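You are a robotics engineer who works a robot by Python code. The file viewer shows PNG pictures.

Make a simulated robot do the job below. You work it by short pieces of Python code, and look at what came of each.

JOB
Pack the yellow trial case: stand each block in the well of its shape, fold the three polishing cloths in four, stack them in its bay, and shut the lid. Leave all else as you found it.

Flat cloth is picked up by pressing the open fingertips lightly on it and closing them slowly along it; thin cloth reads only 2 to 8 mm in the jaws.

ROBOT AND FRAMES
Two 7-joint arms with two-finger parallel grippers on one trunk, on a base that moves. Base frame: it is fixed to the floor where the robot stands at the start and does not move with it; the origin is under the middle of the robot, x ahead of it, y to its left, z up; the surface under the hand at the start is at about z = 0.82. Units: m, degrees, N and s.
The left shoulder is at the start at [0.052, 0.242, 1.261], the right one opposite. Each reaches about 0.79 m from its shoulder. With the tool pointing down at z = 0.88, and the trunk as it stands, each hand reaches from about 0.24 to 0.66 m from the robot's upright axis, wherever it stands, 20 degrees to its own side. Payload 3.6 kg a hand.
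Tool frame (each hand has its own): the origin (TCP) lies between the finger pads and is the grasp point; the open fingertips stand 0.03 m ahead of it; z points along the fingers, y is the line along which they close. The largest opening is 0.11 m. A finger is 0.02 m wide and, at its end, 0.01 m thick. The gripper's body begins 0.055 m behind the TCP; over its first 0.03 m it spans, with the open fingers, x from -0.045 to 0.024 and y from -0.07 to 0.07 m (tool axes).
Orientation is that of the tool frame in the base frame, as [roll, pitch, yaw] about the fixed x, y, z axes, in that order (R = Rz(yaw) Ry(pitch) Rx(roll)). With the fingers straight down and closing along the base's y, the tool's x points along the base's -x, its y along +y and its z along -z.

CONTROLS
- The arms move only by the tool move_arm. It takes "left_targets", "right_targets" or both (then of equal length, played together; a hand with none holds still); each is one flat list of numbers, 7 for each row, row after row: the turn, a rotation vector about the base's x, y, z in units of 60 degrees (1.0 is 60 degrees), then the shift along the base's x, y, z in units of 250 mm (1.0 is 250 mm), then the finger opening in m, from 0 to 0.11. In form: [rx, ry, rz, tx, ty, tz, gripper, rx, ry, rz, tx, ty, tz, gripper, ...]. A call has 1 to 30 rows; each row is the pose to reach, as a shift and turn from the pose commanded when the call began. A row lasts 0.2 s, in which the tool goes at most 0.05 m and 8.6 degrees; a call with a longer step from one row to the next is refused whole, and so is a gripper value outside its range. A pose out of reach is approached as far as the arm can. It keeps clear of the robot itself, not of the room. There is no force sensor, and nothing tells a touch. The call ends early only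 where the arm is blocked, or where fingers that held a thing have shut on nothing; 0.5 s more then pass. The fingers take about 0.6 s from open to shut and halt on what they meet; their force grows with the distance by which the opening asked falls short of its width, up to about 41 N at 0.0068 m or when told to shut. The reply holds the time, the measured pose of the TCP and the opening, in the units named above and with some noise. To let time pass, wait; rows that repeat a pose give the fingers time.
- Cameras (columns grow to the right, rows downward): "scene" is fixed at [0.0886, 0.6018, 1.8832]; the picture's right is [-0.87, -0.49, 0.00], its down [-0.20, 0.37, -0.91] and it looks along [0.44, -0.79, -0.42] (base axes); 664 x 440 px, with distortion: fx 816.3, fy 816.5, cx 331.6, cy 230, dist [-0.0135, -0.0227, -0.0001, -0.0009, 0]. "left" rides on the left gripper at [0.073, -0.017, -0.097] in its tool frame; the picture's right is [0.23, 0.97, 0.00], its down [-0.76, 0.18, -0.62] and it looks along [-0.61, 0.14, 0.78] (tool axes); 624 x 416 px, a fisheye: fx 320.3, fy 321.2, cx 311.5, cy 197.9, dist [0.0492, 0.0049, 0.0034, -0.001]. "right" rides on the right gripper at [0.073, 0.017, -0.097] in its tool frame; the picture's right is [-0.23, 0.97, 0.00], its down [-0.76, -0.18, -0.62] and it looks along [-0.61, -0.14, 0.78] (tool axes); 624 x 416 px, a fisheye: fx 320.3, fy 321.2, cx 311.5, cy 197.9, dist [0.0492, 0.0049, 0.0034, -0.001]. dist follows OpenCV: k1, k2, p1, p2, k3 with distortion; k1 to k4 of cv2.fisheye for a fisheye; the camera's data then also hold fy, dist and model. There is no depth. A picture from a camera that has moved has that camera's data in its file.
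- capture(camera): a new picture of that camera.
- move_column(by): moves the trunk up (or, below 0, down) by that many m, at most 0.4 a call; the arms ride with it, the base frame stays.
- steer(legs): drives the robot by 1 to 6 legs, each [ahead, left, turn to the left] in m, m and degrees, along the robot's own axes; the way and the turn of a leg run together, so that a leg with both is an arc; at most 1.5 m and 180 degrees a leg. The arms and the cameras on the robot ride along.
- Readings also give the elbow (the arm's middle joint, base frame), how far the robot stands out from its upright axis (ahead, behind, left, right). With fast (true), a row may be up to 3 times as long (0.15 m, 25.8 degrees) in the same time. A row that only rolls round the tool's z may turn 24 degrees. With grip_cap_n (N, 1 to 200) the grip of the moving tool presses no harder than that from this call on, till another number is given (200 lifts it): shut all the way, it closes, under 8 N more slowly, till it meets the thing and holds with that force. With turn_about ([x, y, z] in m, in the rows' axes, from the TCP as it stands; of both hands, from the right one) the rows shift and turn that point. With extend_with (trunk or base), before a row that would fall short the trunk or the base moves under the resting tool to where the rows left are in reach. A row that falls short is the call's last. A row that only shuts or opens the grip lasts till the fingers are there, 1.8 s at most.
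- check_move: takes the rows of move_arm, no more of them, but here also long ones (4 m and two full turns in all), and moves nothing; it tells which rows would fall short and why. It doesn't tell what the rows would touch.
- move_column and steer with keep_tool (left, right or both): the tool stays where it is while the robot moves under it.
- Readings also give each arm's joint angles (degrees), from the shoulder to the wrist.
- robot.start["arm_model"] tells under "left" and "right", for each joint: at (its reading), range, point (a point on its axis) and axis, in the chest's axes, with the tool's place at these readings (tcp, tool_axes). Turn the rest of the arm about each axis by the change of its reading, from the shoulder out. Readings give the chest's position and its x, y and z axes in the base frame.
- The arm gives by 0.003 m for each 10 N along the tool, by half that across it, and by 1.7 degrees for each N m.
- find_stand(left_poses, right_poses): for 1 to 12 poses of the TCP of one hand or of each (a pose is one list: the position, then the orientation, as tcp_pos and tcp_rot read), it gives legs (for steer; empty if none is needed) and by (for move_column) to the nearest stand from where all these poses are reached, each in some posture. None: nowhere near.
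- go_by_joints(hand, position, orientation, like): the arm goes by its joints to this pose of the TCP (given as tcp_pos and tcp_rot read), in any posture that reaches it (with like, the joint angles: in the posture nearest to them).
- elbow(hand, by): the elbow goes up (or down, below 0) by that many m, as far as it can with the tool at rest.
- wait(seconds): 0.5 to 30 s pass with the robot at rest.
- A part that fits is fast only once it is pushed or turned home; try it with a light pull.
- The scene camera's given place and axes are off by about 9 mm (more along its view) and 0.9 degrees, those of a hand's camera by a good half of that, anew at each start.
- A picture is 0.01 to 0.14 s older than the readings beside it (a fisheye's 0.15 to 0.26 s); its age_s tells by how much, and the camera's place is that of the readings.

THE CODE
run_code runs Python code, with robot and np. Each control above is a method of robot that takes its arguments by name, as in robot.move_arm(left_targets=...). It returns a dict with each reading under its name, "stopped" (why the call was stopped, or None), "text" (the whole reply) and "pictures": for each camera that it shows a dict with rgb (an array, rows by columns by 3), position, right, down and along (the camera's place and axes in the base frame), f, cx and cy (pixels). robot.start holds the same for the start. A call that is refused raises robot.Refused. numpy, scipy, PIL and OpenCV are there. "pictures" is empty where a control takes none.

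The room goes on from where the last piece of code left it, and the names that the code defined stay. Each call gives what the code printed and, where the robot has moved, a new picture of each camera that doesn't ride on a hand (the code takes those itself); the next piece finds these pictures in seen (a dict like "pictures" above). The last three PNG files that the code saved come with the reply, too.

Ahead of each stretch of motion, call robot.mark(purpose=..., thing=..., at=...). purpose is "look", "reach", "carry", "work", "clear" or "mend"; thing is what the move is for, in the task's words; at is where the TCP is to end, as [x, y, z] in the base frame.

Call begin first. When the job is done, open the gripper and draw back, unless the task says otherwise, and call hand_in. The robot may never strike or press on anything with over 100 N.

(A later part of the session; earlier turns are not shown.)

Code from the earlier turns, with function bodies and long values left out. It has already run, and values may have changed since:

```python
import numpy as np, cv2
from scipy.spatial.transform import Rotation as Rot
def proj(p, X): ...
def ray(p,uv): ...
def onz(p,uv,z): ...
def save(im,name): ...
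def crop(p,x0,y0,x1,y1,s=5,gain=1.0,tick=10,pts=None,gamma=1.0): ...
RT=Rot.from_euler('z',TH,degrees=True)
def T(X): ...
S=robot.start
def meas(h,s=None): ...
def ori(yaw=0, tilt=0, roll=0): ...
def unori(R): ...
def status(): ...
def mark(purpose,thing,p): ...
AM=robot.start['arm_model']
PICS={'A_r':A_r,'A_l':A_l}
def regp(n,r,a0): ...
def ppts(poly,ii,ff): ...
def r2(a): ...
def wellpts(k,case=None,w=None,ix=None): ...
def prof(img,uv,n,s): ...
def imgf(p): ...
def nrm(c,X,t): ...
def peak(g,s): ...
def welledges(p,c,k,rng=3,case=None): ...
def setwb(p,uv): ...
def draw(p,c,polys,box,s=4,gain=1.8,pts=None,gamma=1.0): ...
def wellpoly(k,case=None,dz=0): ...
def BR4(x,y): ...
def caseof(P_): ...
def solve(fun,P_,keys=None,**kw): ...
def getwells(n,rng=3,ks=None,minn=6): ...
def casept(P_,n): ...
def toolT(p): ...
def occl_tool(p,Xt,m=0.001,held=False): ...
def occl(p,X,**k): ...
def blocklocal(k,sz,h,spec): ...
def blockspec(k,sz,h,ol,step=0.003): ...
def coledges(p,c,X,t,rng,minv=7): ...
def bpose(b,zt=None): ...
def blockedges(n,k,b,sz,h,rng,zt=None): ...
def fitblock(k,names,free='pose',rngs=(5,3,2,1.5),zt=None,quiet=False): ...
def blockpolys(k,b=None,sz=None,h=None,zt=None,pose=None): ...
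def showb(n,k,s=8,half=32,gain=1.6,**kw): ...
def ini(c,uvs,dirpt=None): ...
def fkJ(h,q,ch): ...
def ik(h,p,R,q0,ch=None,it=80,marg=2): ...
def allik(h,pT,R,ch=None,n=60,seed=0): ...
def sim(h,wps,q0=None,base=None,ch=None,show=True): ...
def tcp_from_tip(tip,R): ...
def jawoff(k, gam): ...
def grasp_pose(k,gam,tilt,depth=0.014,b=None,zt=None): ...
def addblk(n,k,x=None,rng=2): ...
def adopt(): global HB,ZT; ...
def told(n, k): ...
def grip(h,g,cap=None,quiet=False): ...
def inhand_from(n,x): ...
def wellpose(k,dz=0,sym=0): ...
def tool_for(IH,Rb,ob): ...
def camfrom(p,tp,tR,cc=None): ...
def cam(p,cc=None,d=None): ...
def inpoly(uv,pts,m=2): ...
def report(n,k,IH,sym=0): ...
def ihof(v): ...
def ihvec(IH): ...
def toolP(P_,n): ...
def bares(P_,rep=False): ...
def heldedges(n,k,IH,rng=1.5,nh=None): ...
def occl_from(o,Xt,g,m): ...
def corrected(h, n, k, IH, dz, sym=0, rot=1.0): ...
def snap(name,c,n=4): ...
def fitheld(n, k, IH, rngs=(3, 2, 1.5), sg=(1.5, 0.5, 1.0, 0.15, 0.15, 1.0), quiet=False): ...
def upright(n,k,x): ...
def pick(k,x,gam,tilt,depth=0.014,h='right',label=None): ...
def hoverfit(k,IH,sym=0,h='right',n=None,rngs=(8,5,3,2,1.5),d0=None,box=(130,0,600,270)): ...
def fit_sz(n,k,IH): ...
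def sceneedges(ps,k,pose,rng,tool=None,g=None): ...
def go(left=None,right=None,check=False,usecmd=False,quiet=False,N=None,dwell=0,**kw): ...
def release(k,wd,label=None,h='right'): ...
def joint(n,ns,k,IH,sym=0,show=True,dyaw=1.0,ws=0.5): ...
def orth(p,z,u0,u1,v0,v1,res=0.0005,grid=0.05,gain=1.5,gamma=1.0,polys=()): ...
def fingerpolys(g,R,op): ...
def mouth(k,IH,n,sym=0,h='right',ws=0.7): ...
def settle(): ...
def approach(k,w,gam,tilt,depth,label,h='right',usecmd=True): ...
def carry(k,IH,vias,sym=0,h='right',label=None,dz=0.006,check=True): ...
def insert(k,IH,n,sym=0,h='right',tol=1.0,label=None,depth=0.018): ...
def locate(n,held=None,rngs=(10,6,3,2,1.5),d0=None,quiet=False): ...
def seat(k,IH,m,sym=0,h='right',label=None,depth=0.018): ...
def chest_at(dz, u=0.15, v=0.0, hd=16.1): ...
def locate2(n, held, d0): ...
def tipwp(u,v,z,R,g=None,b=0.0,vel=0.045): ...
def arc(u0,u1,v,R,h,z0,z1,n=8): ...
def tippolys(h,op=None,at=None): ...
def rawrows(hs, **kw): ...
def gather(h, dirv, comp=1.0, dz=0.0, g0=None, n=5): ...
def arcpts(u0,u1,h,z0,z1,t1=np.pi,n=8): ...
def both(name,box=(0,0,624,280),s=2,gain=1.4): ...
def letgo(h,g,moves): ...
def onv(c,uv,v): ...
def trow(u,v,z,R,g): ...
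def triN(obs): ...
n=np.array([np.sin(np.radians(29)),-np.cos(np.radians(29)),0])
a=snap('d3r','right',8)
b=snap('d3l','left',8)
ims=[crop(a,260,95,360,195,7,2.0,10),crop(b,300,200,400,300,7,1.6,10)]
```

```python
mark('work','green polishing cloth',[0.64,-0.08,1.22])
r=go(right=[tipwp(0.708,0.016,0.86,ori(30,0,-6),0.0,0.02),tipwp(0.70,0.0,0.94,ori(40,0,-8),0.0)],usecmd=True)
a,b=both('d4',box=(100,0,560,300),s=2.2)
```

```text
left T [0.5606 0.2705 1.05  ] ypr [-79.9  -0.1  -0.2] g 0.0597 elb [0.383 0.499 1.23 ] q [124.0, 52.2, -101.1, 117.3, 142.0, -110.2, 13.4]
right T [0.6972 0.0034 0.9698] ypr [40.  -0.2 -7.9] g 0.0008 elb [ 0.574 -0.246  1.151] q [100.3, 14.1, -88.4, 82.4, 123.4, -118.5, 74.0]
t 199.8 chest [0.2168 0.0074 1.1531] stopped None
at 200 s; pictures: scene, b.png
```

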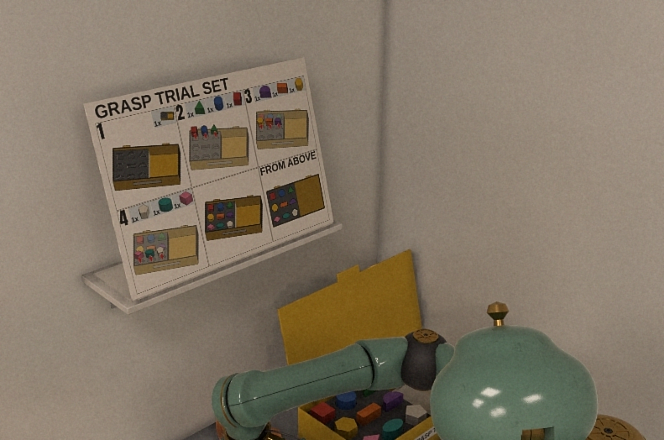

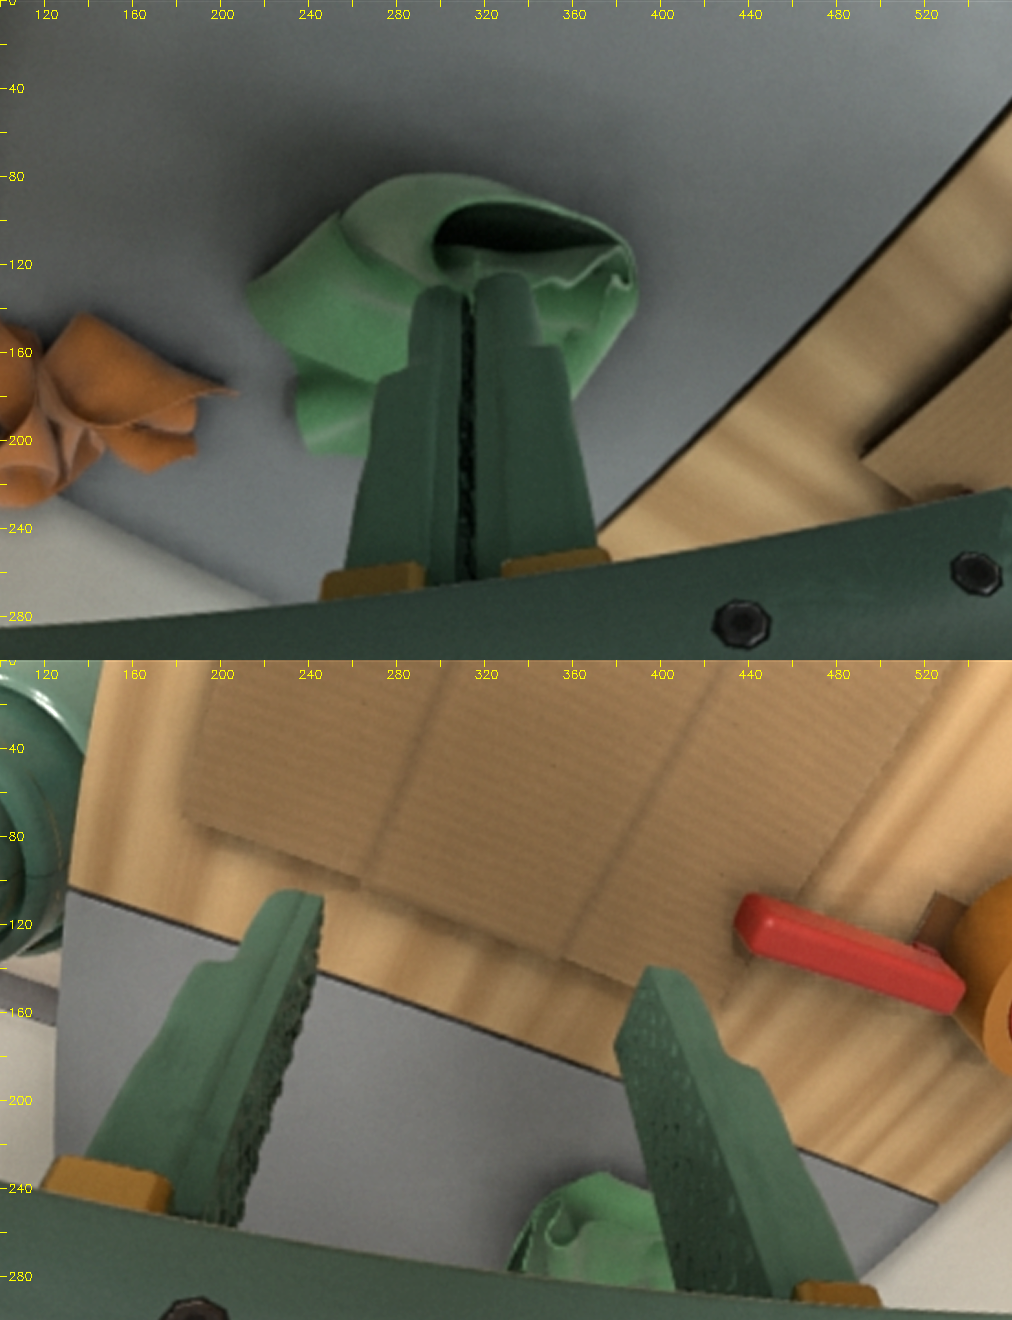

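```python
def lean(yaw,ang,hd):
    # fingers lean by ang toward heading hd (table frame)
    ax=RT.apply([np.sin(np.radians(hd)),-np.cos(np.radians(hd)),0])
    return Rot.from_rotvec(np.radians(ang)*ax)*ori(yaw)
Rh=lean(58,25,5); print(unori(Rh), np.round(T(Rh.apply([0,0,1])),2))
Rv=ori(-88,68)
W=dict(right=[tipwp(0.69,-0.02,1.08,lean(50,16,0),0.0,0.05),tipwp(0.65,-0.07,1.20,Rh,0.0)],left=[tipwp(0.64,0.17,0.99,Rv,0.06)])
if go(**W,check=True):
    mark('work','green polishing cloth',[0.64,-0.07,1.225])
    r=go(**W,usecmd=True); settle(); 
    a,b=both('d5',box=(0,0,624,300),s=2)
```

```text
[ 60.6688  14.7344 -20.4258] [ 0.42  0.04 -0.91]
11 rows: every row is in reach
left T [0.6369 0.1968 1.0021] ypr [-88.3  68.2   0.2] g 0.0597 elb [0.374 0.508 1.079] q [77.5, 54.8, -72.2, 96.2, 159.3, -67.7, -56.6]
right T [ 0.6368 -0.071   1.2274] ypr [ 60.8  14.7 -20.5] g 0.0008 elb [ 0.516 -0.343  1.292] q [129.7, 31.6, -77.7, 104.0, 144.3, -130.3, 68.6]
t 203.4 chest [0.2171 0.0075 1.1525] stopped None
at 204 s; pictures: scene, b.png
```

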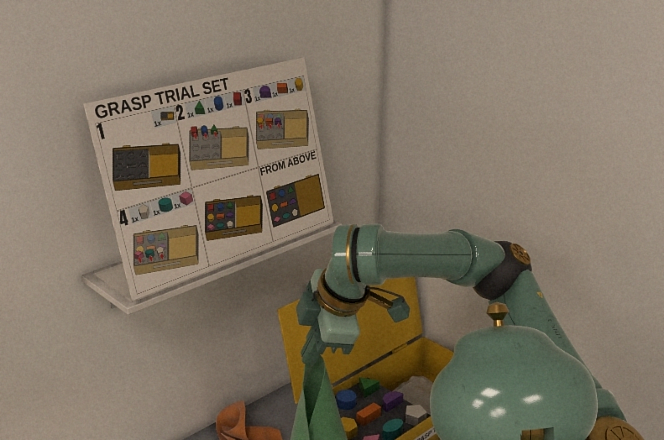

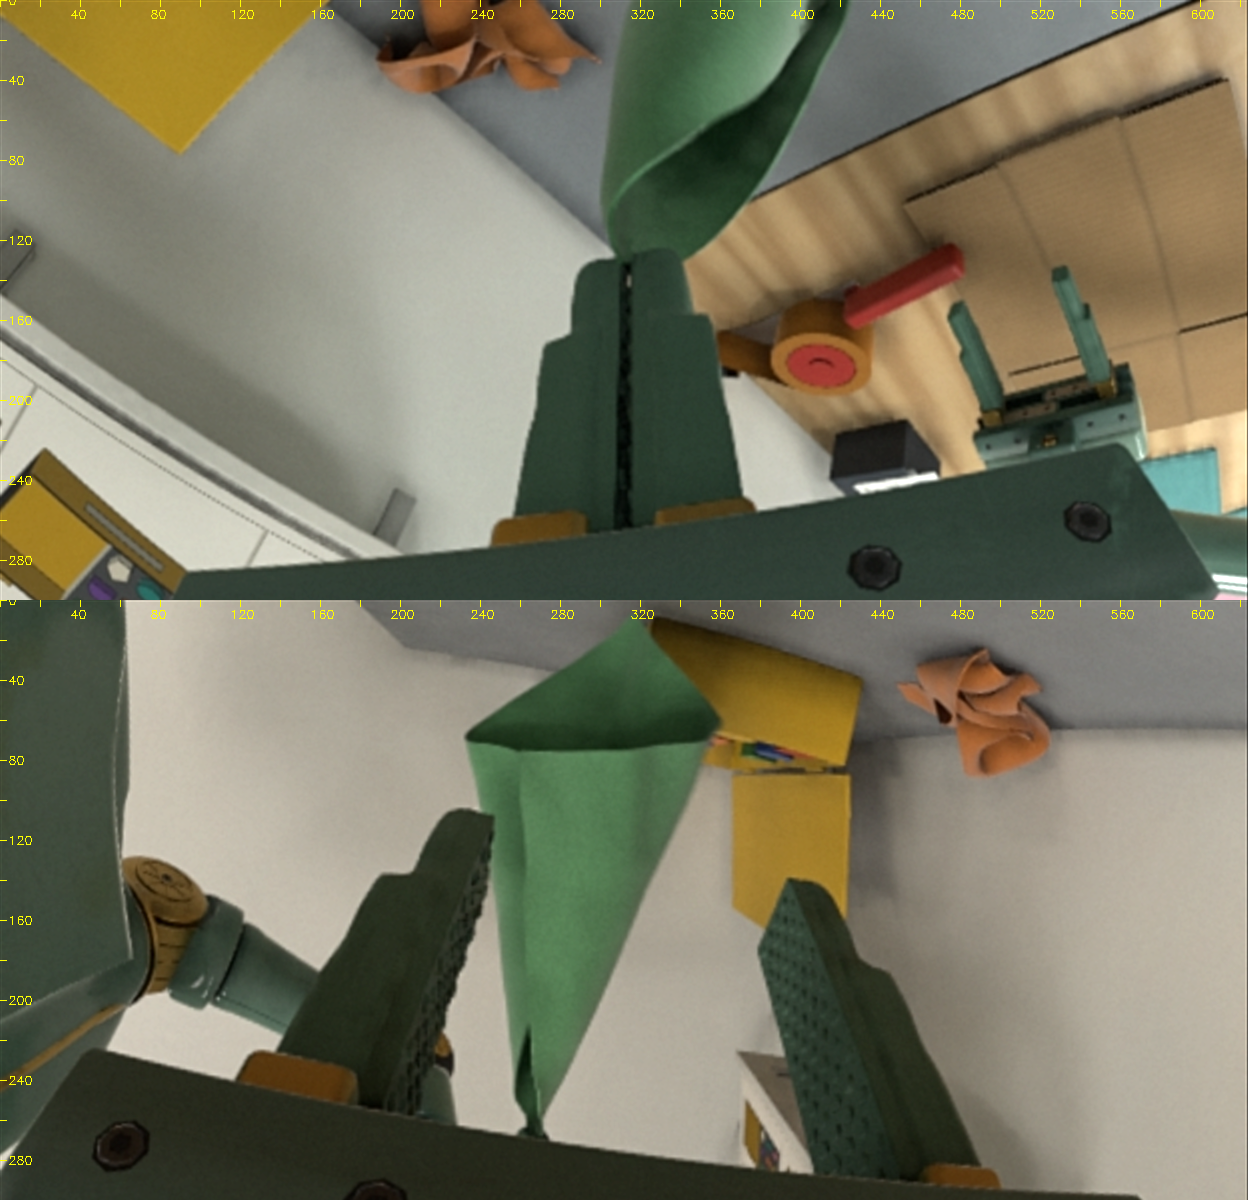

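```python
a=snap('d5r','right',10); b=snap('d5l','left',12); s=snap('d5s','scene',6)
def vplane(p,P0,hd,w=0.12,z0=0.82,z1=1.22,res=0.0004,gain=1.6,grid=0.02,gamma=1.0):
    # picture laid on the upright plane through P0, seen along heading hd; right = to the viewer's right
    c=cam(p); e=np.array([np.sin(np.radians(hd)),-np.cos(np.radians(hd)),0])
    xs=np.arange(-w,w,res); zs=np.arange(z1,z0,-res); X,Z=np.meshgrid(xs,zs)
    P=np.stack([P0[0]+X*e[0],P0[1]+X*e[1],Z],-1).reshape(-1,3)
    uv=np.array(proj(c,P)).reshape(len(zs),len(xs),2).astype(np.float32)
    o=cv2.remap(p['rgb'],uv[...,0],uv[...,1],cv2.INTER_CUBIC); o=np.clip(255*(o/255.*gain)**gamma,0,255).astype(np.uint8)
    for x in np.arange(np.ceil(-w/grid)*grid,w,grid):
        i=int((x+w)/res); cv2.line(o,(i,0),(i,8),(255,255,0)); cv2.putText(o,'%.2f'%x,(i-14,22),0,0.38,(255,255,0),1)
    for z in np.arange(np.ceil(z0/grid)*grid,z1,grid):
        i=int((z1-z)/res); cv2.line(o,(0,i),(8,i),(255,255,0)); cv2.putText(o,'%.2f'%z,(10,i+4),0,0.38,(255,255,0),1)
    return o
save(np.hstack([vplane(b,[0.65,-0.03],-90),vplane(s,[0.65,-0.05],-45,gain=1.8)]),'o.png')
save(np.hstack([crop(b,220,0,380,280,4,1.8,10),crop(s,280,300,360,440,8,1.8,10)]),'b.png')
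print(T(s['position']))
```

```text
[-0.0828  0.6026  1.8832]
at 209 s; pictures: o.png, b.png
```

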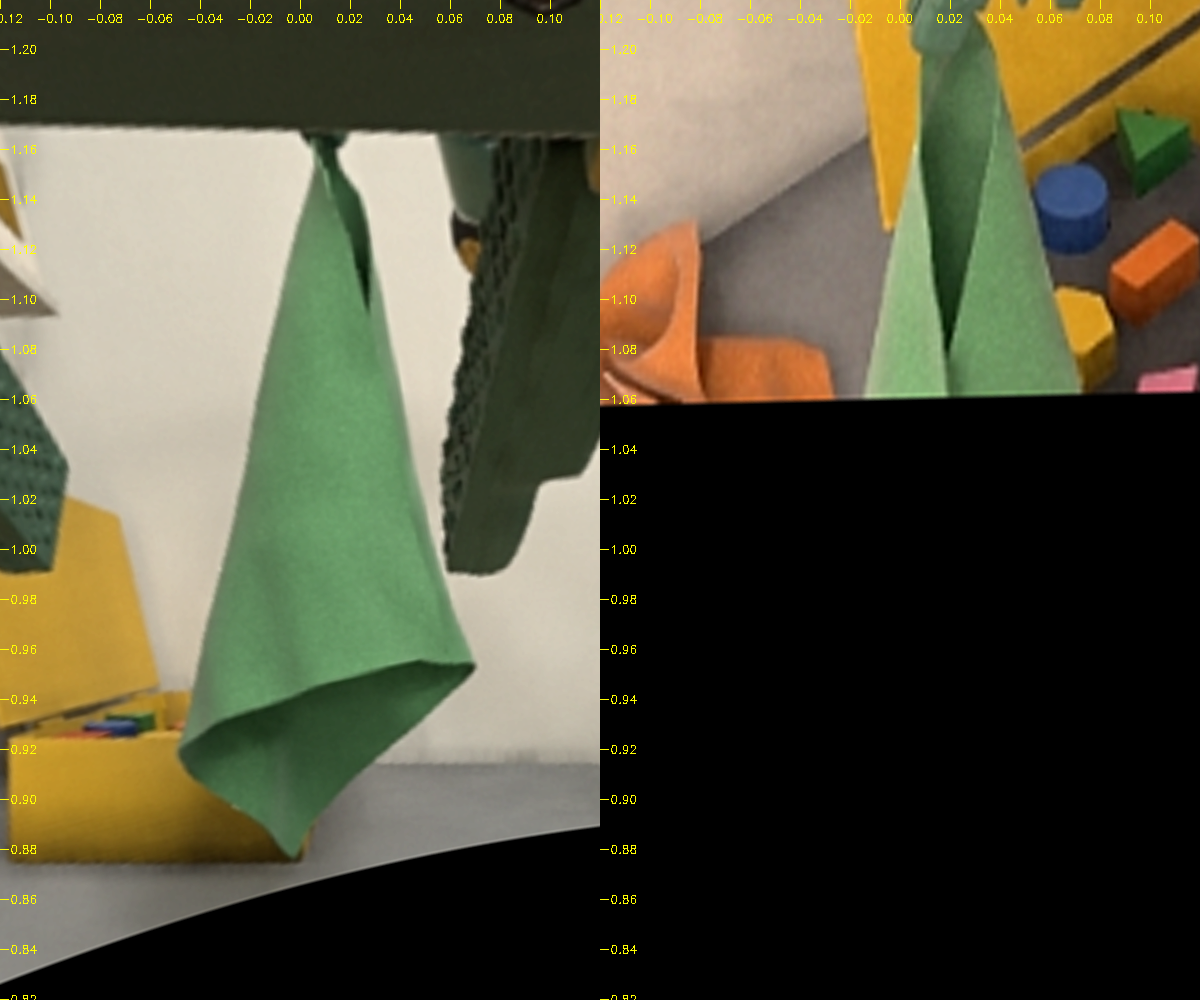

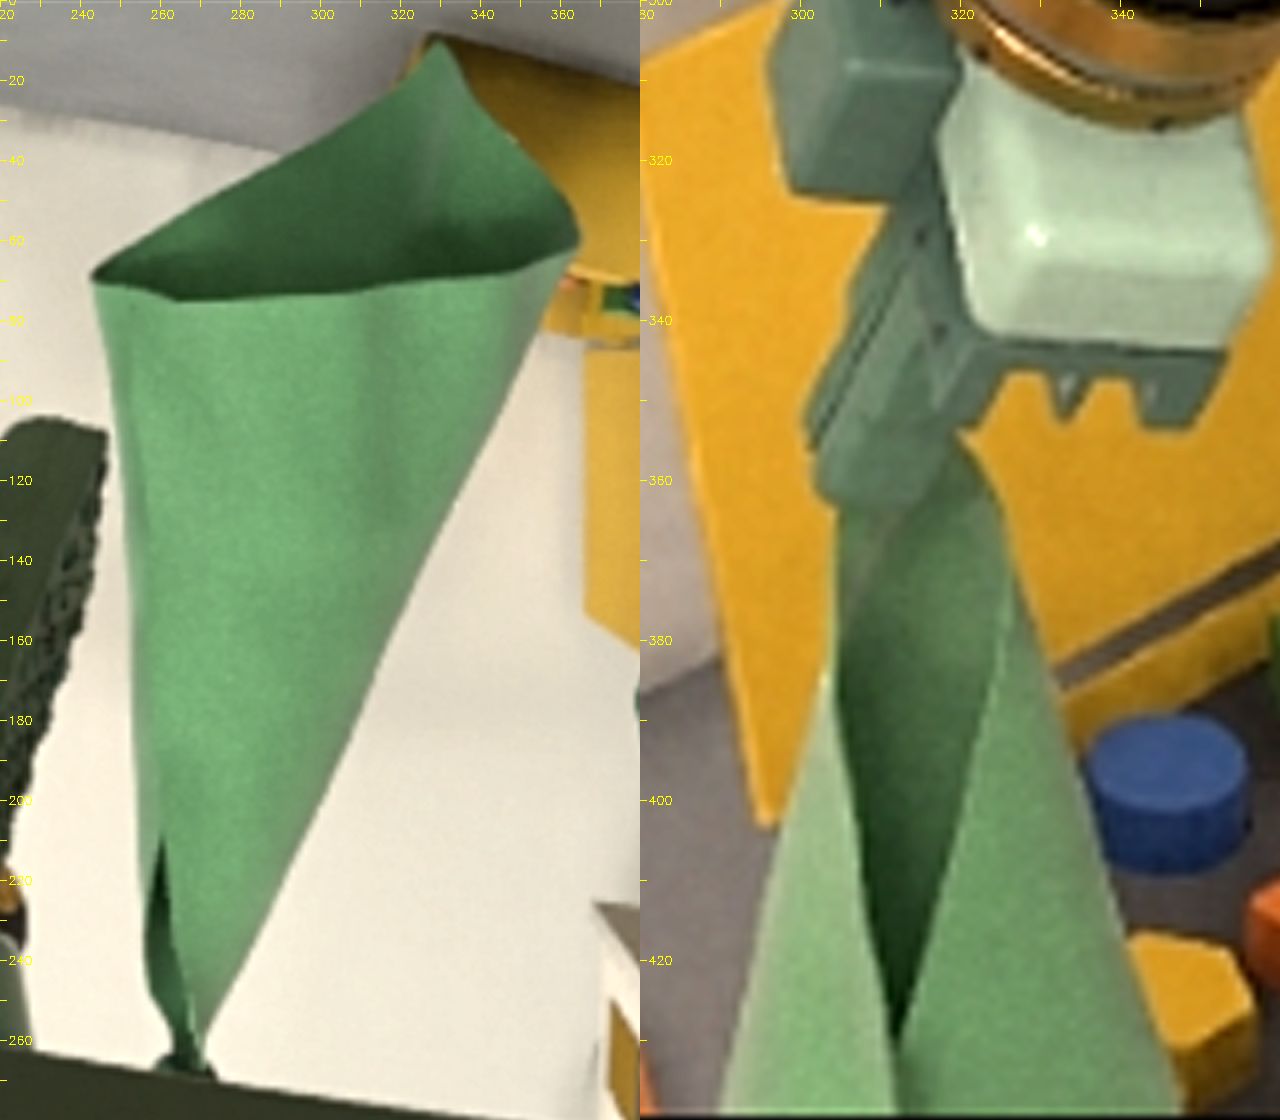

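```python
b1=robot.capture(camera='left'); 
b=snap('d6l','left',12); a=snap('d6r','right',10); s=snap('d6s','scene',6)
im=b['rgb'].astype(float)
def enh(p,x0,y0,x1,y1,s,lo=2,hi=98,sig=0.7):
    im=p['rgb'].astype(np.float32); g=cv2.GaussianBlur(im,(0,0),sig); l=g.sum(2)/3; m=cv2.GaussianBlur(l,(0,0),6)
    o=np.clip(128+(l-m)*9,0,255).astype(np.uint8); return crop(np.dstack([o]*3),x0,y0,x1,y1,s,1,10)
save(np.hstack([crop(b,220,0,380,280,4,1.8,10),enh(b,220,0,380,280,4)]),'b.png')
save(np.hstack([crop(a,280,0,460,140,4,1.8,10),crop(s,280,300,360,440,4,1.8,10)]),'o.png')
```

```text
at 209 s; pictures: b.png, o.png
```

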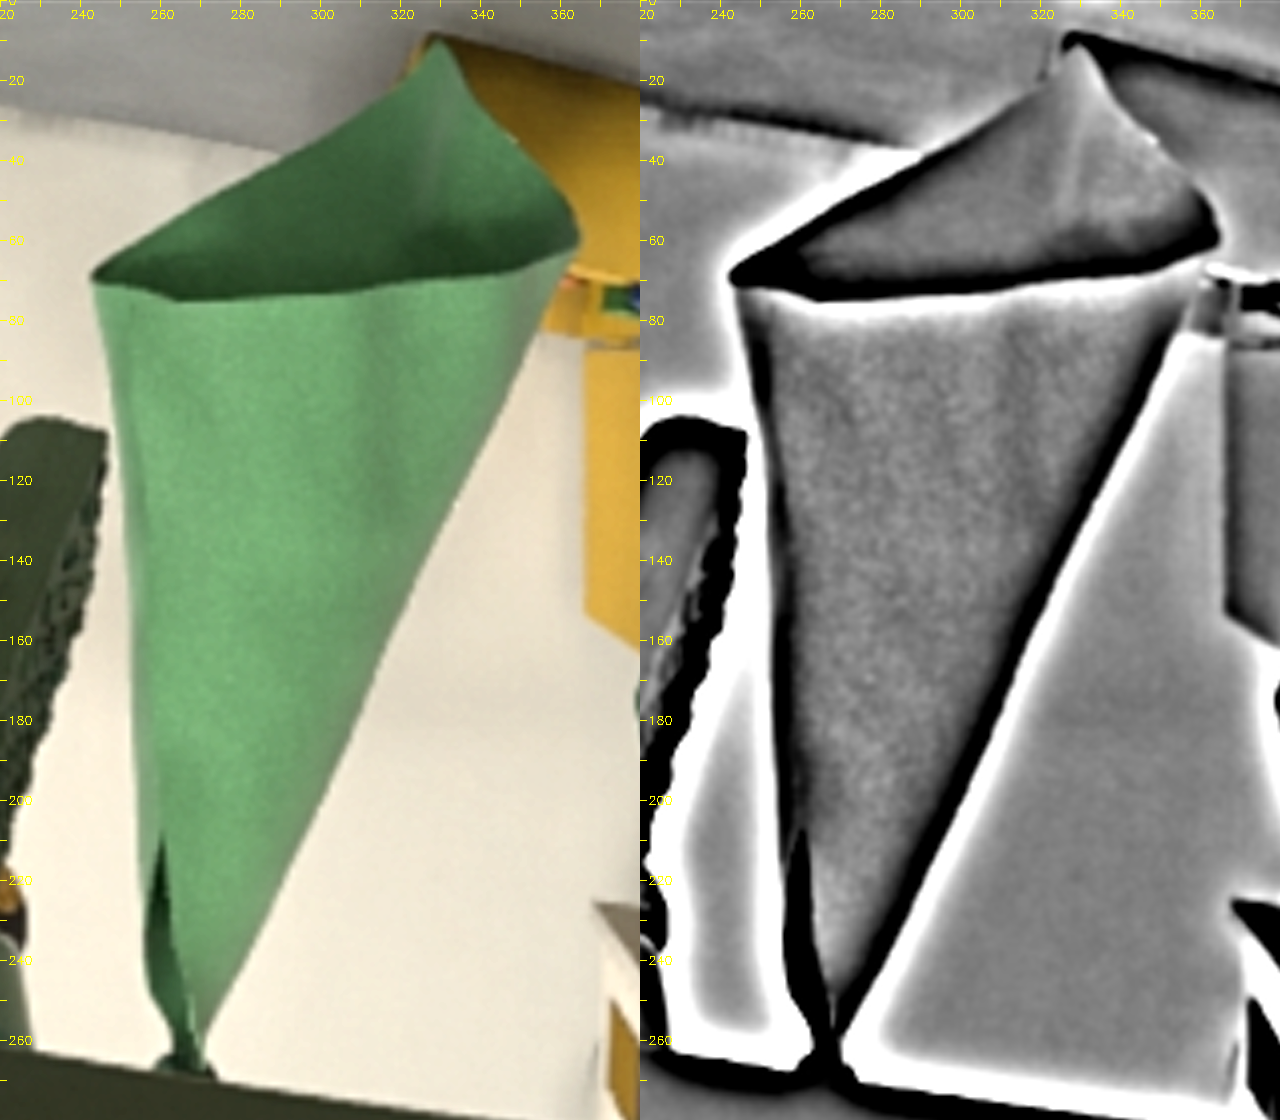

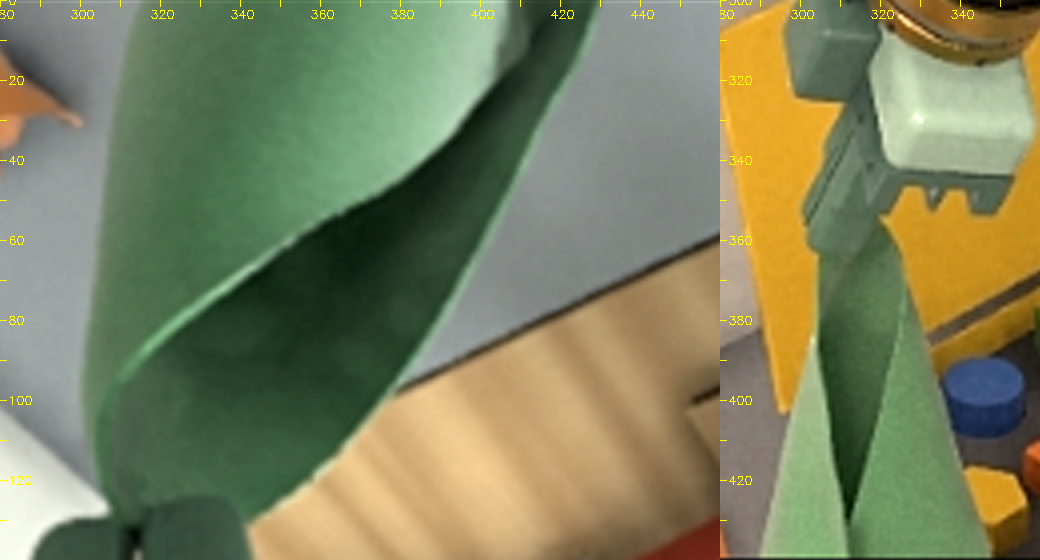

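```python
def curve3(pa,pts,pb,poly,d0=0.1,d1=0.6):
    ca,cb=cam(pa),cam(pb); poly=np.array(poly,float)
    t=np.linspace(0,len(poly)-1,300); D=np.c_[np.interp(t,np.arange(len(poly)),poly[:,0]),np.interp(t,np.arange(len(poly)),poly[:,1])]
    out=[]
    for uv in pts:
        X1=onz(ca,uv,0.8); X1=np.ravel(X1); X0=np.ravel(onz(ca,uv,0.9)); dr=(X1-X0)/np.linalg.norm(X1-X0); o=T(pa['position'])
        if dr@(X1-o)<0: dr=-dr
        o=X0-dr*((X0-o)@dr)
        ds=np.linspace(d0,d1,600); P=o+ds[:,None]*dr; q=np.array(proj(cb,P)).reshape(-1,2)
        e=np.linalg.norm(q[:,None]-D[None],axis=2).min(1); i=e.argmin(); out.append(np.r_[P[i],e[i]])
    return np.round(out,4)
ABr=[(343,128),(360,117),(377,100),(398,66),(414,32),(429,2)]
ADr=[(313,91),(335,73),(355,60),(380,45),(395,32),(406,14)]
ABs=[(305,363),(304,385),(308,410),(312,432),(313,440)]; ADs=[(320,354),(326,368),(325,385),(319,410),(312,432)]
ABl=[(270,262),(268,250),(263,230),(260,208),(255,160)]; ADl=[(264,260),(257,248),(256,232),(260,208)]
print(curve3(a,ABr,s,ABs)); print(curve3(a,ABr,b,ABl)); print(curve3(a,ADr,s,ADs)); print(curve3(a,ADr,b,ADl))
print(curve3(b,ABl[:4],s,ABs)); print(curve3(b,ADl,s,ADs))
```

```text
[[ 0.649  -0.0604  1.1802  0.0379]
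 [ 0.6448 -0.0555  1.1698  0.097 ]
 [ 0.6395 -0.0518  1.1555  0.2001]
 [ 0.6307 -0.0498  1.127   0.0714]
 [ 0.6219 -0.0496  1.0929  0.1668]
 [ 0.6065 -0.0555  1.0747 10.1421]]
[[ 0.649  -0.0604  1.1802  4.5052]
 [ 0.6448 -0.0555  1.1698  0.0702]
 [ 0.6403 -0.0511  1.1542  0.0903]
 [ 0.6304 -0.0501  1.1277  0.1958]
 [ 0.6211 -0.0505  1.0951  0.2498]
 [ 0.6108 -0.0498  1.0569  0.2973]]
[[ 0.6384 -0.0878  1.1883  0.0768]
 [ 0.6309 -0.0855  1.1786  0.0546]
 [ 0.6268 -0.0808  1.1658  0.1378]
 [ 0.624  -0.0717  1.1414  0.0866]
 [ 0.6253 -0.0625  1.1104  0.0701]
 [ 0.6223 -0.059   1.0813  5.2243]]
[[ 0.6389 -0.0876  1.1877  0.1552]
 [ 0.6322 -0.0848  1.1766  0.0683]
 [ 0.6268 -0.0808  1.1658  0.0172]
 [ 0.623  -0.0724  1.1436  0.0743]
 [ 0.6227 -0.0648  1.1171  0.0673]
 [ 0.6149 -0.0662  1.1041  6.7472]]
[[  0.6106   0.4005   0.9187 383.3979]
 [  0.6119   0.4026   0.9223 384.1229]
 [  0.6147   0.4057   0.9284 384.9107]
 [  0.6171   0.4087   0.9355 385.3793]]
[[  0.6128   0.4008   0.919  388.3399]
 [  0.6159   0.4028   0.9224 388.7104]
 [  0.6171   0.4053   0.9274 389.4151]
 [  0.6171   0.4087   0.9355 390.2451]]
at 209 s; pictures: none, as the robot has not moved
```

```python
cb=cam(b)
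def onv(c,uv,v):
    r_=ray(c,uv); return c['position']+r_*(v-c['position'][1])/r_[1]
for v in (-0.04,-0.05,-0.06): print(np.round(onv(cb,(243,70),v),4),np.round(onv(cb,(263,75),v),4),np.round(onv(cb,(330,10),v),4))
B=onv(cb,(243,70),-0.05)
for h_,t_ in [(-45,60),(-30,60),(-30,50),(-15,55),(-15,45),(0,50)]:
    R=ori(h_,t_); d=T(R.apply([0,0,1])); p=B+[0.015,0,0.015]
    w=[tipwp(0.54,0.08,1.0,ori((h_-88)/2,t_),0.04,0.05),tipwp(*(p-0.06*d),R,0.035,0.02),tipwp(*p,R,0.035)]
    print(h_,t_); sim('left',w[:2]); q=sim('left',w)
    w+=[tipwp(0.63,0.05,1.06,ori(-60,30),0,0.05),tipwp(0.70,0.10,1.12,ori(-90,0,15),0)]
    sim('left',w)
print({k:v for k,v in S.items() if 'stand' in k or 'out' in k})
```

```text
[ 0.5794 -0.04    0.954 ] [ 0.6006 -0.04    0.9555] [ 0.654  -0.04    0.8738]
[ 0.5782 -0.05    0.9534] [ 0.6001 -0.05    0.9549] [ 0.6551 -0.05    0.8708]
[ 0.5771 -0.06    0.9528] [ 0.5995 -0.06    0.9543] [ 0.6561 -0.06    0.8678]
-45 60
sim err 0.0082 q [ 94.  29. -94. 142.  46. -78.  97.] elbow [0.481 0.405 1.113] min v 0.405
sim err 0.0086 q [ 91.  22. -97. 130.  40. -72.  95.] elbow [0.494 0.371 1.096] min v 0.371
sim err 0.0086 q [ 131.   15. -100.   81.  139. -103.    1.] elbow [0.472 0.331 1.302] min v 0.331
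-30 60
sim err 0.027 q [ 120.    8. -113.  142.   55.  -97.  146.] elbow [0.506 0.296 1.244] min v 0.296
sim err 0.0271 q [ 115.    5. -116.  130.   47.  -88.  139.] elbow [0.515 0.285 1.215] min v 0.285
sim err 0.0276 q [ 141.   12. -115.   81.  146.  -89.   -9.] elbow [0.448 0.314 1.343] min v 0.297
-30 50
sim err 0.0107 q [ 115.   12. -101.  137.   71.  -93.  128.] elbow [0.507 0.318 1.223] min v 0.318
sim err 0.0102 q [ 108.    9. -104.  127.   62.  -87.  121.] elbow [0.517 0.305 1.183] min v 0.305
sim err 0.0104 q [ 130.   15.  -99.   81.  138. -104.    2.] elbow [0.473 0.332 1.299] min v 0.308
-15 55
sim err 0.0307 q [ 140.  -10. -113.  134.   78.  -90.  164.] elbow [0.457 0.194 1.335] min v 0.194
sim err 0.031 q [ 131.  -10. -120.  124.   69.  -87.  158.] elbow [0.484 0.197 1.293] min v 0.197
sim err 0.0301 q [ 140.   13. -113.   81.  145.  -91.   -8.] elbow [0.452 0.318 1.337] min v 0.204
-15 45
sim err 0.0093 q [ 125.    0. -101.  128.   89.  -98.  145.] elbow [0.499 0.253 1.272] min v 0.253
sim err 0.0086 q [ 116.   -0. -106.  120.   79.  -95.  138.] elbow [0.515 0.252 1.225] min v 0.252
sim err 0.0096 q [ 127.   16.  -94.   81.  137. -109.    5.] elbow [0.48  0.335 1.284] min v 0.252
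0 50
sim err 0.0266 q [ 140.  -16. -107.  122.   99.  -96.  166.] elbow [0.453 0.164 1.328] min v 0.164
sim err 0.0256 q [ 131.  -15. -115.  115.   89.  -94.  161.] elbow [0.48  0.171 1.288] min v 0.167
sim err 0.0259 q [ 132.   15. -101.   81.  139. -102.    0.] elbow [0.47  0.331 1.305] min v 0.168
{'stands out': [0.58, 0.3, 0.55, 0.45]}
at 209 s; pictures: none, as the robot has not moved
```

```python
for dy,hd,an in [(-80,-75,25),(-80,-50,25),(-80,-30,25),(-70,-40,25),(-70,-65,25)]:
  for P in [(0.65,-0.07,1.18),(0.67,-0.12,1.18)]:
    print(dy,hd,an,P,end=' '); sim('right',[tipwp(*P,lean(58+dy,an,hd),0.0)])
for h_,t_ in [(-80,65),(-72,60),(-65,55)]:
    R=ori(h_,t_); d=T(R.apply([0,0,1])); p=np.array([0.665,-0.06,0.95])
    w=[tipwp(*(p-0.07*d),R,0.035,0.02),tipwp(*p,R,0.035)]
    print(h_,t_); sim('left',w[:1]); q=sim('left',w)
```

```text
-80 -75 25 (0.65, -0.07, 1.18) sim err 0.0428 q [ 155.   11. -124.   82.  162. -117.  121.] elbow [ 0.496 -0.264  1.355] min v -0.337
-80 -75 25 (0.67, -0.12, 1.18) sim err 0.0278 q [ 155.   15. -127.   83.  162. -119.  117.] elbow [ 0.494 -0.293  1.35 ] min v -0.341
-80 -50 25 (0.65, -0.07, 1.18) sim err 0.0 q [ 150.   15. -112.   91.  158. -122.  133.] elbow [ 0.473 -0.264  1.378] min v -0.34
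-80 -50 25 (0.67, -0.12, 1.18) sim err 0.0 q [ 149.   23. -112.   93.  154. -124.  130.] elbow [ 0.477 -0.305  1.365] min v -0.343
-80 -30 25 (0.65, -0.07, 1.18) sim err 0.0 q [ 148.   22. -106.   98.  149. -117.  136.] elbow [ 0.478 -0.298  1.366] min v -0.342
-80 -30 25 (0.67, -0.12, 1.18) sim err 0.0 q [ 146.   30. -106.  100.  146. -120.  133.] elbow [ 0.478 -0.339  1.348] min v -0.348
-70 -40 25 (0.65, -0.07, 1.18) sim err 0.0 q [ 148.   19. -107.   95.  153. -122.  127.] elbow [ 0.48  -0.282  1.368] min v -0.34
-70 -40 25 (0.67, -0.12, 1.18) sim err 0.0 q [ 146.   27. -107.   97.  150. -124.  124.] elbow [ 0.482 -0.324  1.352] min v -0.344
-70 -65 25 (0.65, -0.07, 1.18) sim err 0.0197 q [ 146.   15. -108.   85.  162. -134.  128.] elbow [ 0.455 -0.242  1.396] min v -0.337
-70 -65 25 (0.67, -0.12, 1.18) sim err 0.0001 q [ 149.   19. -115.   87.  162. -130.  120.] elbow [ 0.481 -0.283  1.367] min v -0.341
-80 65
sim err 0.0 q [ 88.  36. -88. 103. 125. -33. -34.] elbow [0.455 0.437 1.091] min v 0.437
sim err 0.0 q [ 87.  25. -91.  95. 119. -28. -32.] elbow [0.485 0.384 1.078] min v 0.384
-72 60
sim err 0.0002 q [ 101.   35. -101.  111.   98.  -23.    0.] elbow [0.464 0.435 1.148] min v 0.435
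sim err 0.0002 q [  98.   24. -103.  101.   87.  -19.    7.] elbow [0.495 0.379 1.129] min v 0.379
-65 55
sim err 0.0001 q [ 106.   33. -103.  116.   76.  -31.   34.] elbow [0.471 0.424 1.17 ] min v 0.424
sim err 0.0002 q [  99.   22. -102.  105.   69.  -30.   37.] elbow [0.499 0.372 1.137] min v 0.372
at 209 s; pictures: none, as the robot has not moved
```

```python
Rh=lean(-12,25,-48); Rv=ori(-82,66)
W=dict(right=[tipwp(0.665,-0.10,1.195,Rh,0.0)],left=[tipwp(0.645,0.09,0.985,Rv,0.04)])
if go(**W,check=True):
    mark('reach','green polishing cloth',[0.645,0.115,0.997])
    r=go(**W,usecmd=True,N=13); settle(); 
```

```text
11 rows: every row is in reach
left T [0.64   0.1164 0.9971] ypr [-82.3  66.3   0.2] g 0.0407 elb [0.401 0.483 1.063] q [76.1, 47.6, -71.9, 104.5, 136.5, -50.3, -42.1]
right T [ 0.6562 -0.0902  1.2224] ypr [ -9.1  20.  -15.3] g 0.0008 elb [ 0.474 -0.29   1.372] q [149.6, 20.1, -110.6, 90.4, 156.9, -125.9, 121.8]
t 211.8 chest [0.217  0.0075 1.153 ] stopped None
at 212 s; pictures: scene
```

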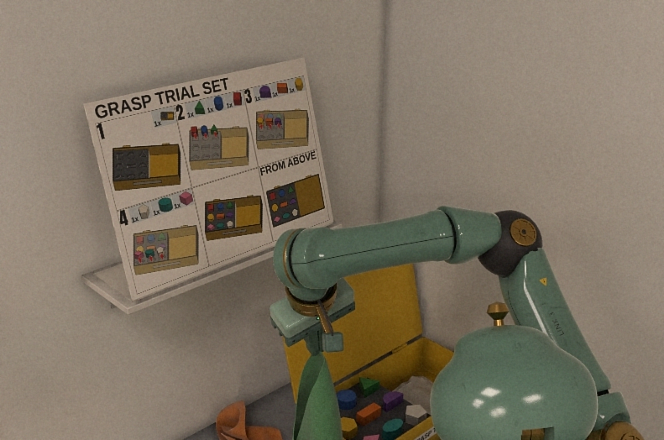

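```python
a,b=both('d7',box=(0,0,624,300),s=2); s=snap('d7s','scene',4)
```

```text
at 213 s; pictures: b.png
```

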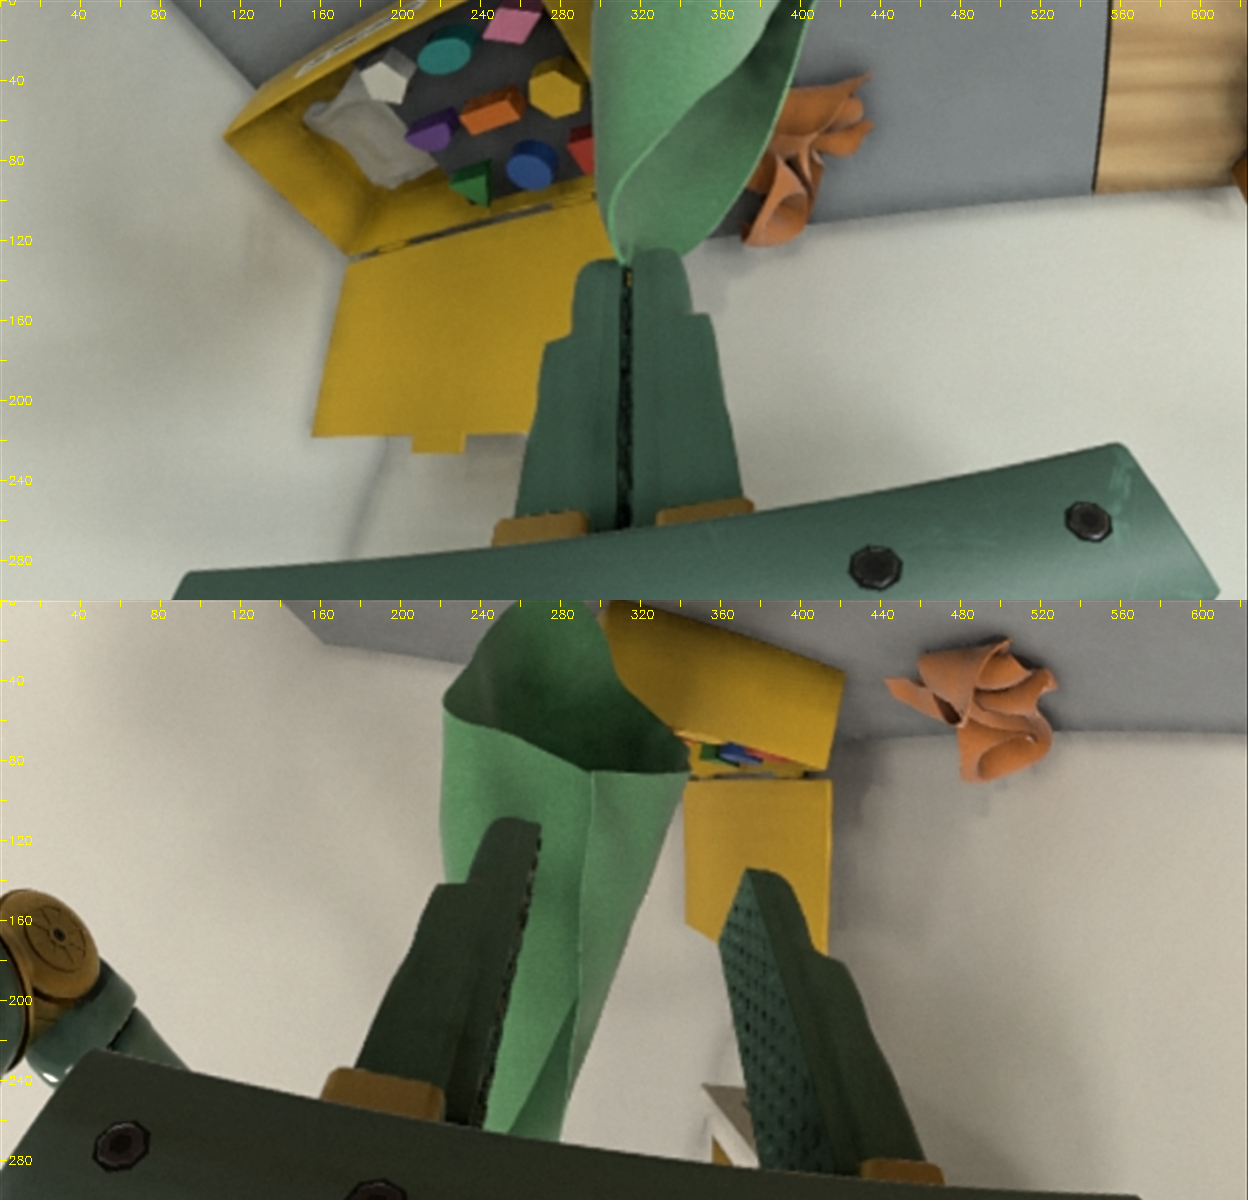

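```python
b=snap('d8l','left',12); a=snap('d8r','right',8); s=snap('d8s','scene',6)
save(np.hstack([crop(b,210,0,360,280,4,1.8,10),crop(b,265,55,335,195,8,1.8,10)]),'b.png')
save(np.hstack([crop(a,280,0,460,140,4,1.6,10),crop(s,280,300,360,440,4,1.8,10)]),'o.png')
```

```text
at 213 s; pictures: b.png, o.png
```

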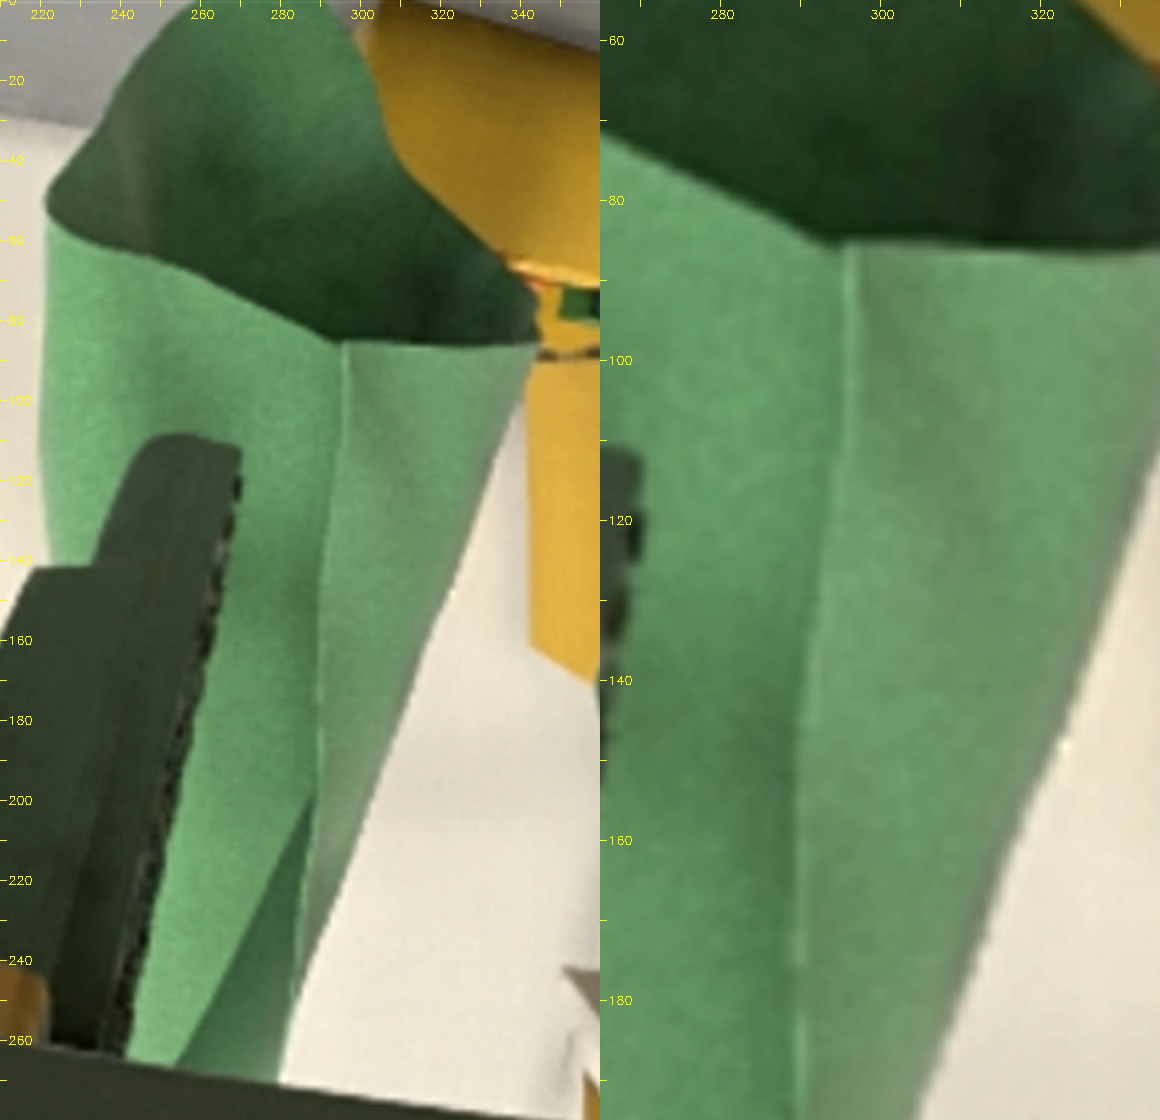

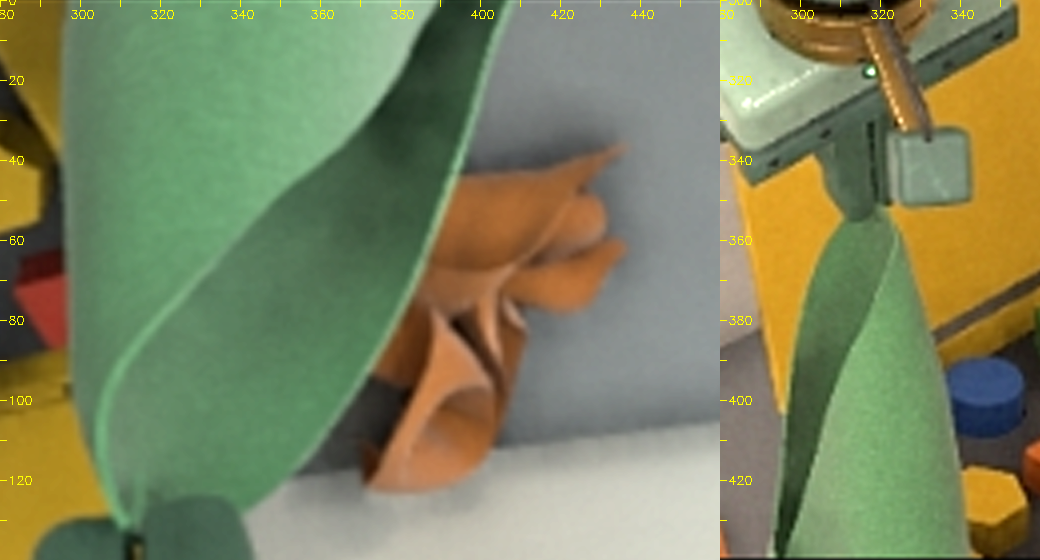

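```python
ABr=[(345,124),(360,108),(375,90),(390,57),(400,26),(407,1)]
ABl=[(279,270),(284,250),(288,200),(290,180),(290,145),(296,100),(296,85)]
ABs=[(312,355),(304,364),(298,385),(295,415),(293,440)]
print(curve3(a,ABr,b,ABl)); print(curve3(a,ABr,s,ABs))
ADr=[(310,88),(330,68),(350,48),(370,30),(383,12),(389,1)]
print(curve3(a,ADr,b,[(254,265),(270,235),(288,198)])); print(curve3(a,ADr,s,[(324,355),(318,372),(308,395),(300,420),(296,440)]))
cb=cam(b); Atip=np.array([0.665,-0.10,1.195])
for v in np.arange(-0.07,0.01,0.01):
    X=onv(cb,(296,85),v); print(np.round(X,4),round(np.linalg.norm(X-Atip),4))
R70=Rot.from_euler('z',-70,degrees=True); print(Atip+R70.apply(B-[0.65,-0.07,1.2]))
tp,tR=meas('left'); print(proj(cb,T(tp+tR.apply([0,0,0.03]))), cb['position'])
```

```text
[[ 0.6909 -0.1017  1.1583 10.4692]
 [ 0.687  -0.0919  1.1519  9.1647]
 [ 0.6828 -0.0823  1.1442  6.9622]
 [ 0.6742 -0.0715  1.1287  0.1246]
 [ 0.6729 -0.0651  1.1001  0.2914]
 [ 0.6694 -0.059   1.0761  0.4198]]
[[ 0.6788 -0.0953  1.1704  0.0164]
 [ 0.6897 -0.0931  1.1489  0.0817]
 [ 0.6812 -0.0817  1.146   0.0734]
 [ 0.6803 -0.0734  1.1199  0.055 ]
 [ 0.6762 -0.066   1.0944  0.0736]
 [ 0.6727 -0.0596  1.0693  0.076 ]]
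[[ 0.662  -0.1099  1.1566  9.165 ]
 [ 0.6585 -0.0982  1.1486  7.4433]
 [ 0.6547 -0.0865  1.141   5.4265]
 [ 0.6515 -0.0751  1.1342  3.8889]
 [ 0.6473 -0.0671  1.1268  0.1309]
 [ 0.6573 -0.0673  1.0948  0.0192]]
[[ 0.6852 -0.1278  1.1257  3.4084]
 [ 0.8686 -0.2393  0.8391  0.0198]
 [ 0.7561 -0.1437  0.9759  0.0592]
 [ 0.6922 -0.0933  1.0617  0.0281]
 [ 0.686  -0.0813  1.0505  0.0571]
 [ 0.6843 -0.0761  1.0381  0.0801]]
[ 0.6562 -0.07    0.9515] 0.2455
[ 0.6546 -0.06    0.9523] 0.2462
[ 0.653  -0.05    0.9531] 0.2473
[ 0.6514 -0.04    0.9539] 0.2488
[ 0.6498 -0.03    0.9547] 0.2507
[ 0.6482 -0.02    0.9555] 0.253
[ 0.6466 -0.01    0.9563] 0.2557
[0.645  0.     0.9571] 0.2588
[ 0.6593 -0.0257  0.9484]
[317.1112 142.535 ] [0.6106 0.2162 0.9744]
at 213 s; pictures: none, as the robot has not moved
```

```python
Rv=ori(-77,56)
W=dict(left=[tipwp(0.640,0.015,0.997,Rv,0.03)])
if go(**W,check=True):
    mark('reach','green polishing cloth',[0.635,0.04,1.014])
    r=go(**W,usecmd=True); settle(); 
    b=snap('d9l','left',12)
    save(np.hstack([crop(b,200,0,400,280,4,1.8,10)]),'b.png')
```

```text
2 rows: every row is in reach
left T [0.6327 0.0384 1.0139] ypr [-77.2  56.2   0.4] g 0.0308 elb [0.454 0.444 1.123] q [94.3, 37.6, -88.0, 110.3, 110.1, -40.8, -7.5]
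right T [ 0.6562 -0.0899  1.2222] ypr [ -9.   20.  -15.4] g 0.0008 elb [ 0.475 -0.29   1.372] q [149.6, 20.1, -110.6, 90.4, 157.0, -126.0, 121.7]
t 213.4 chest [0.2171 0.0078 1.1528] stopped None
at 214 s; pictures: scene, b.png
```

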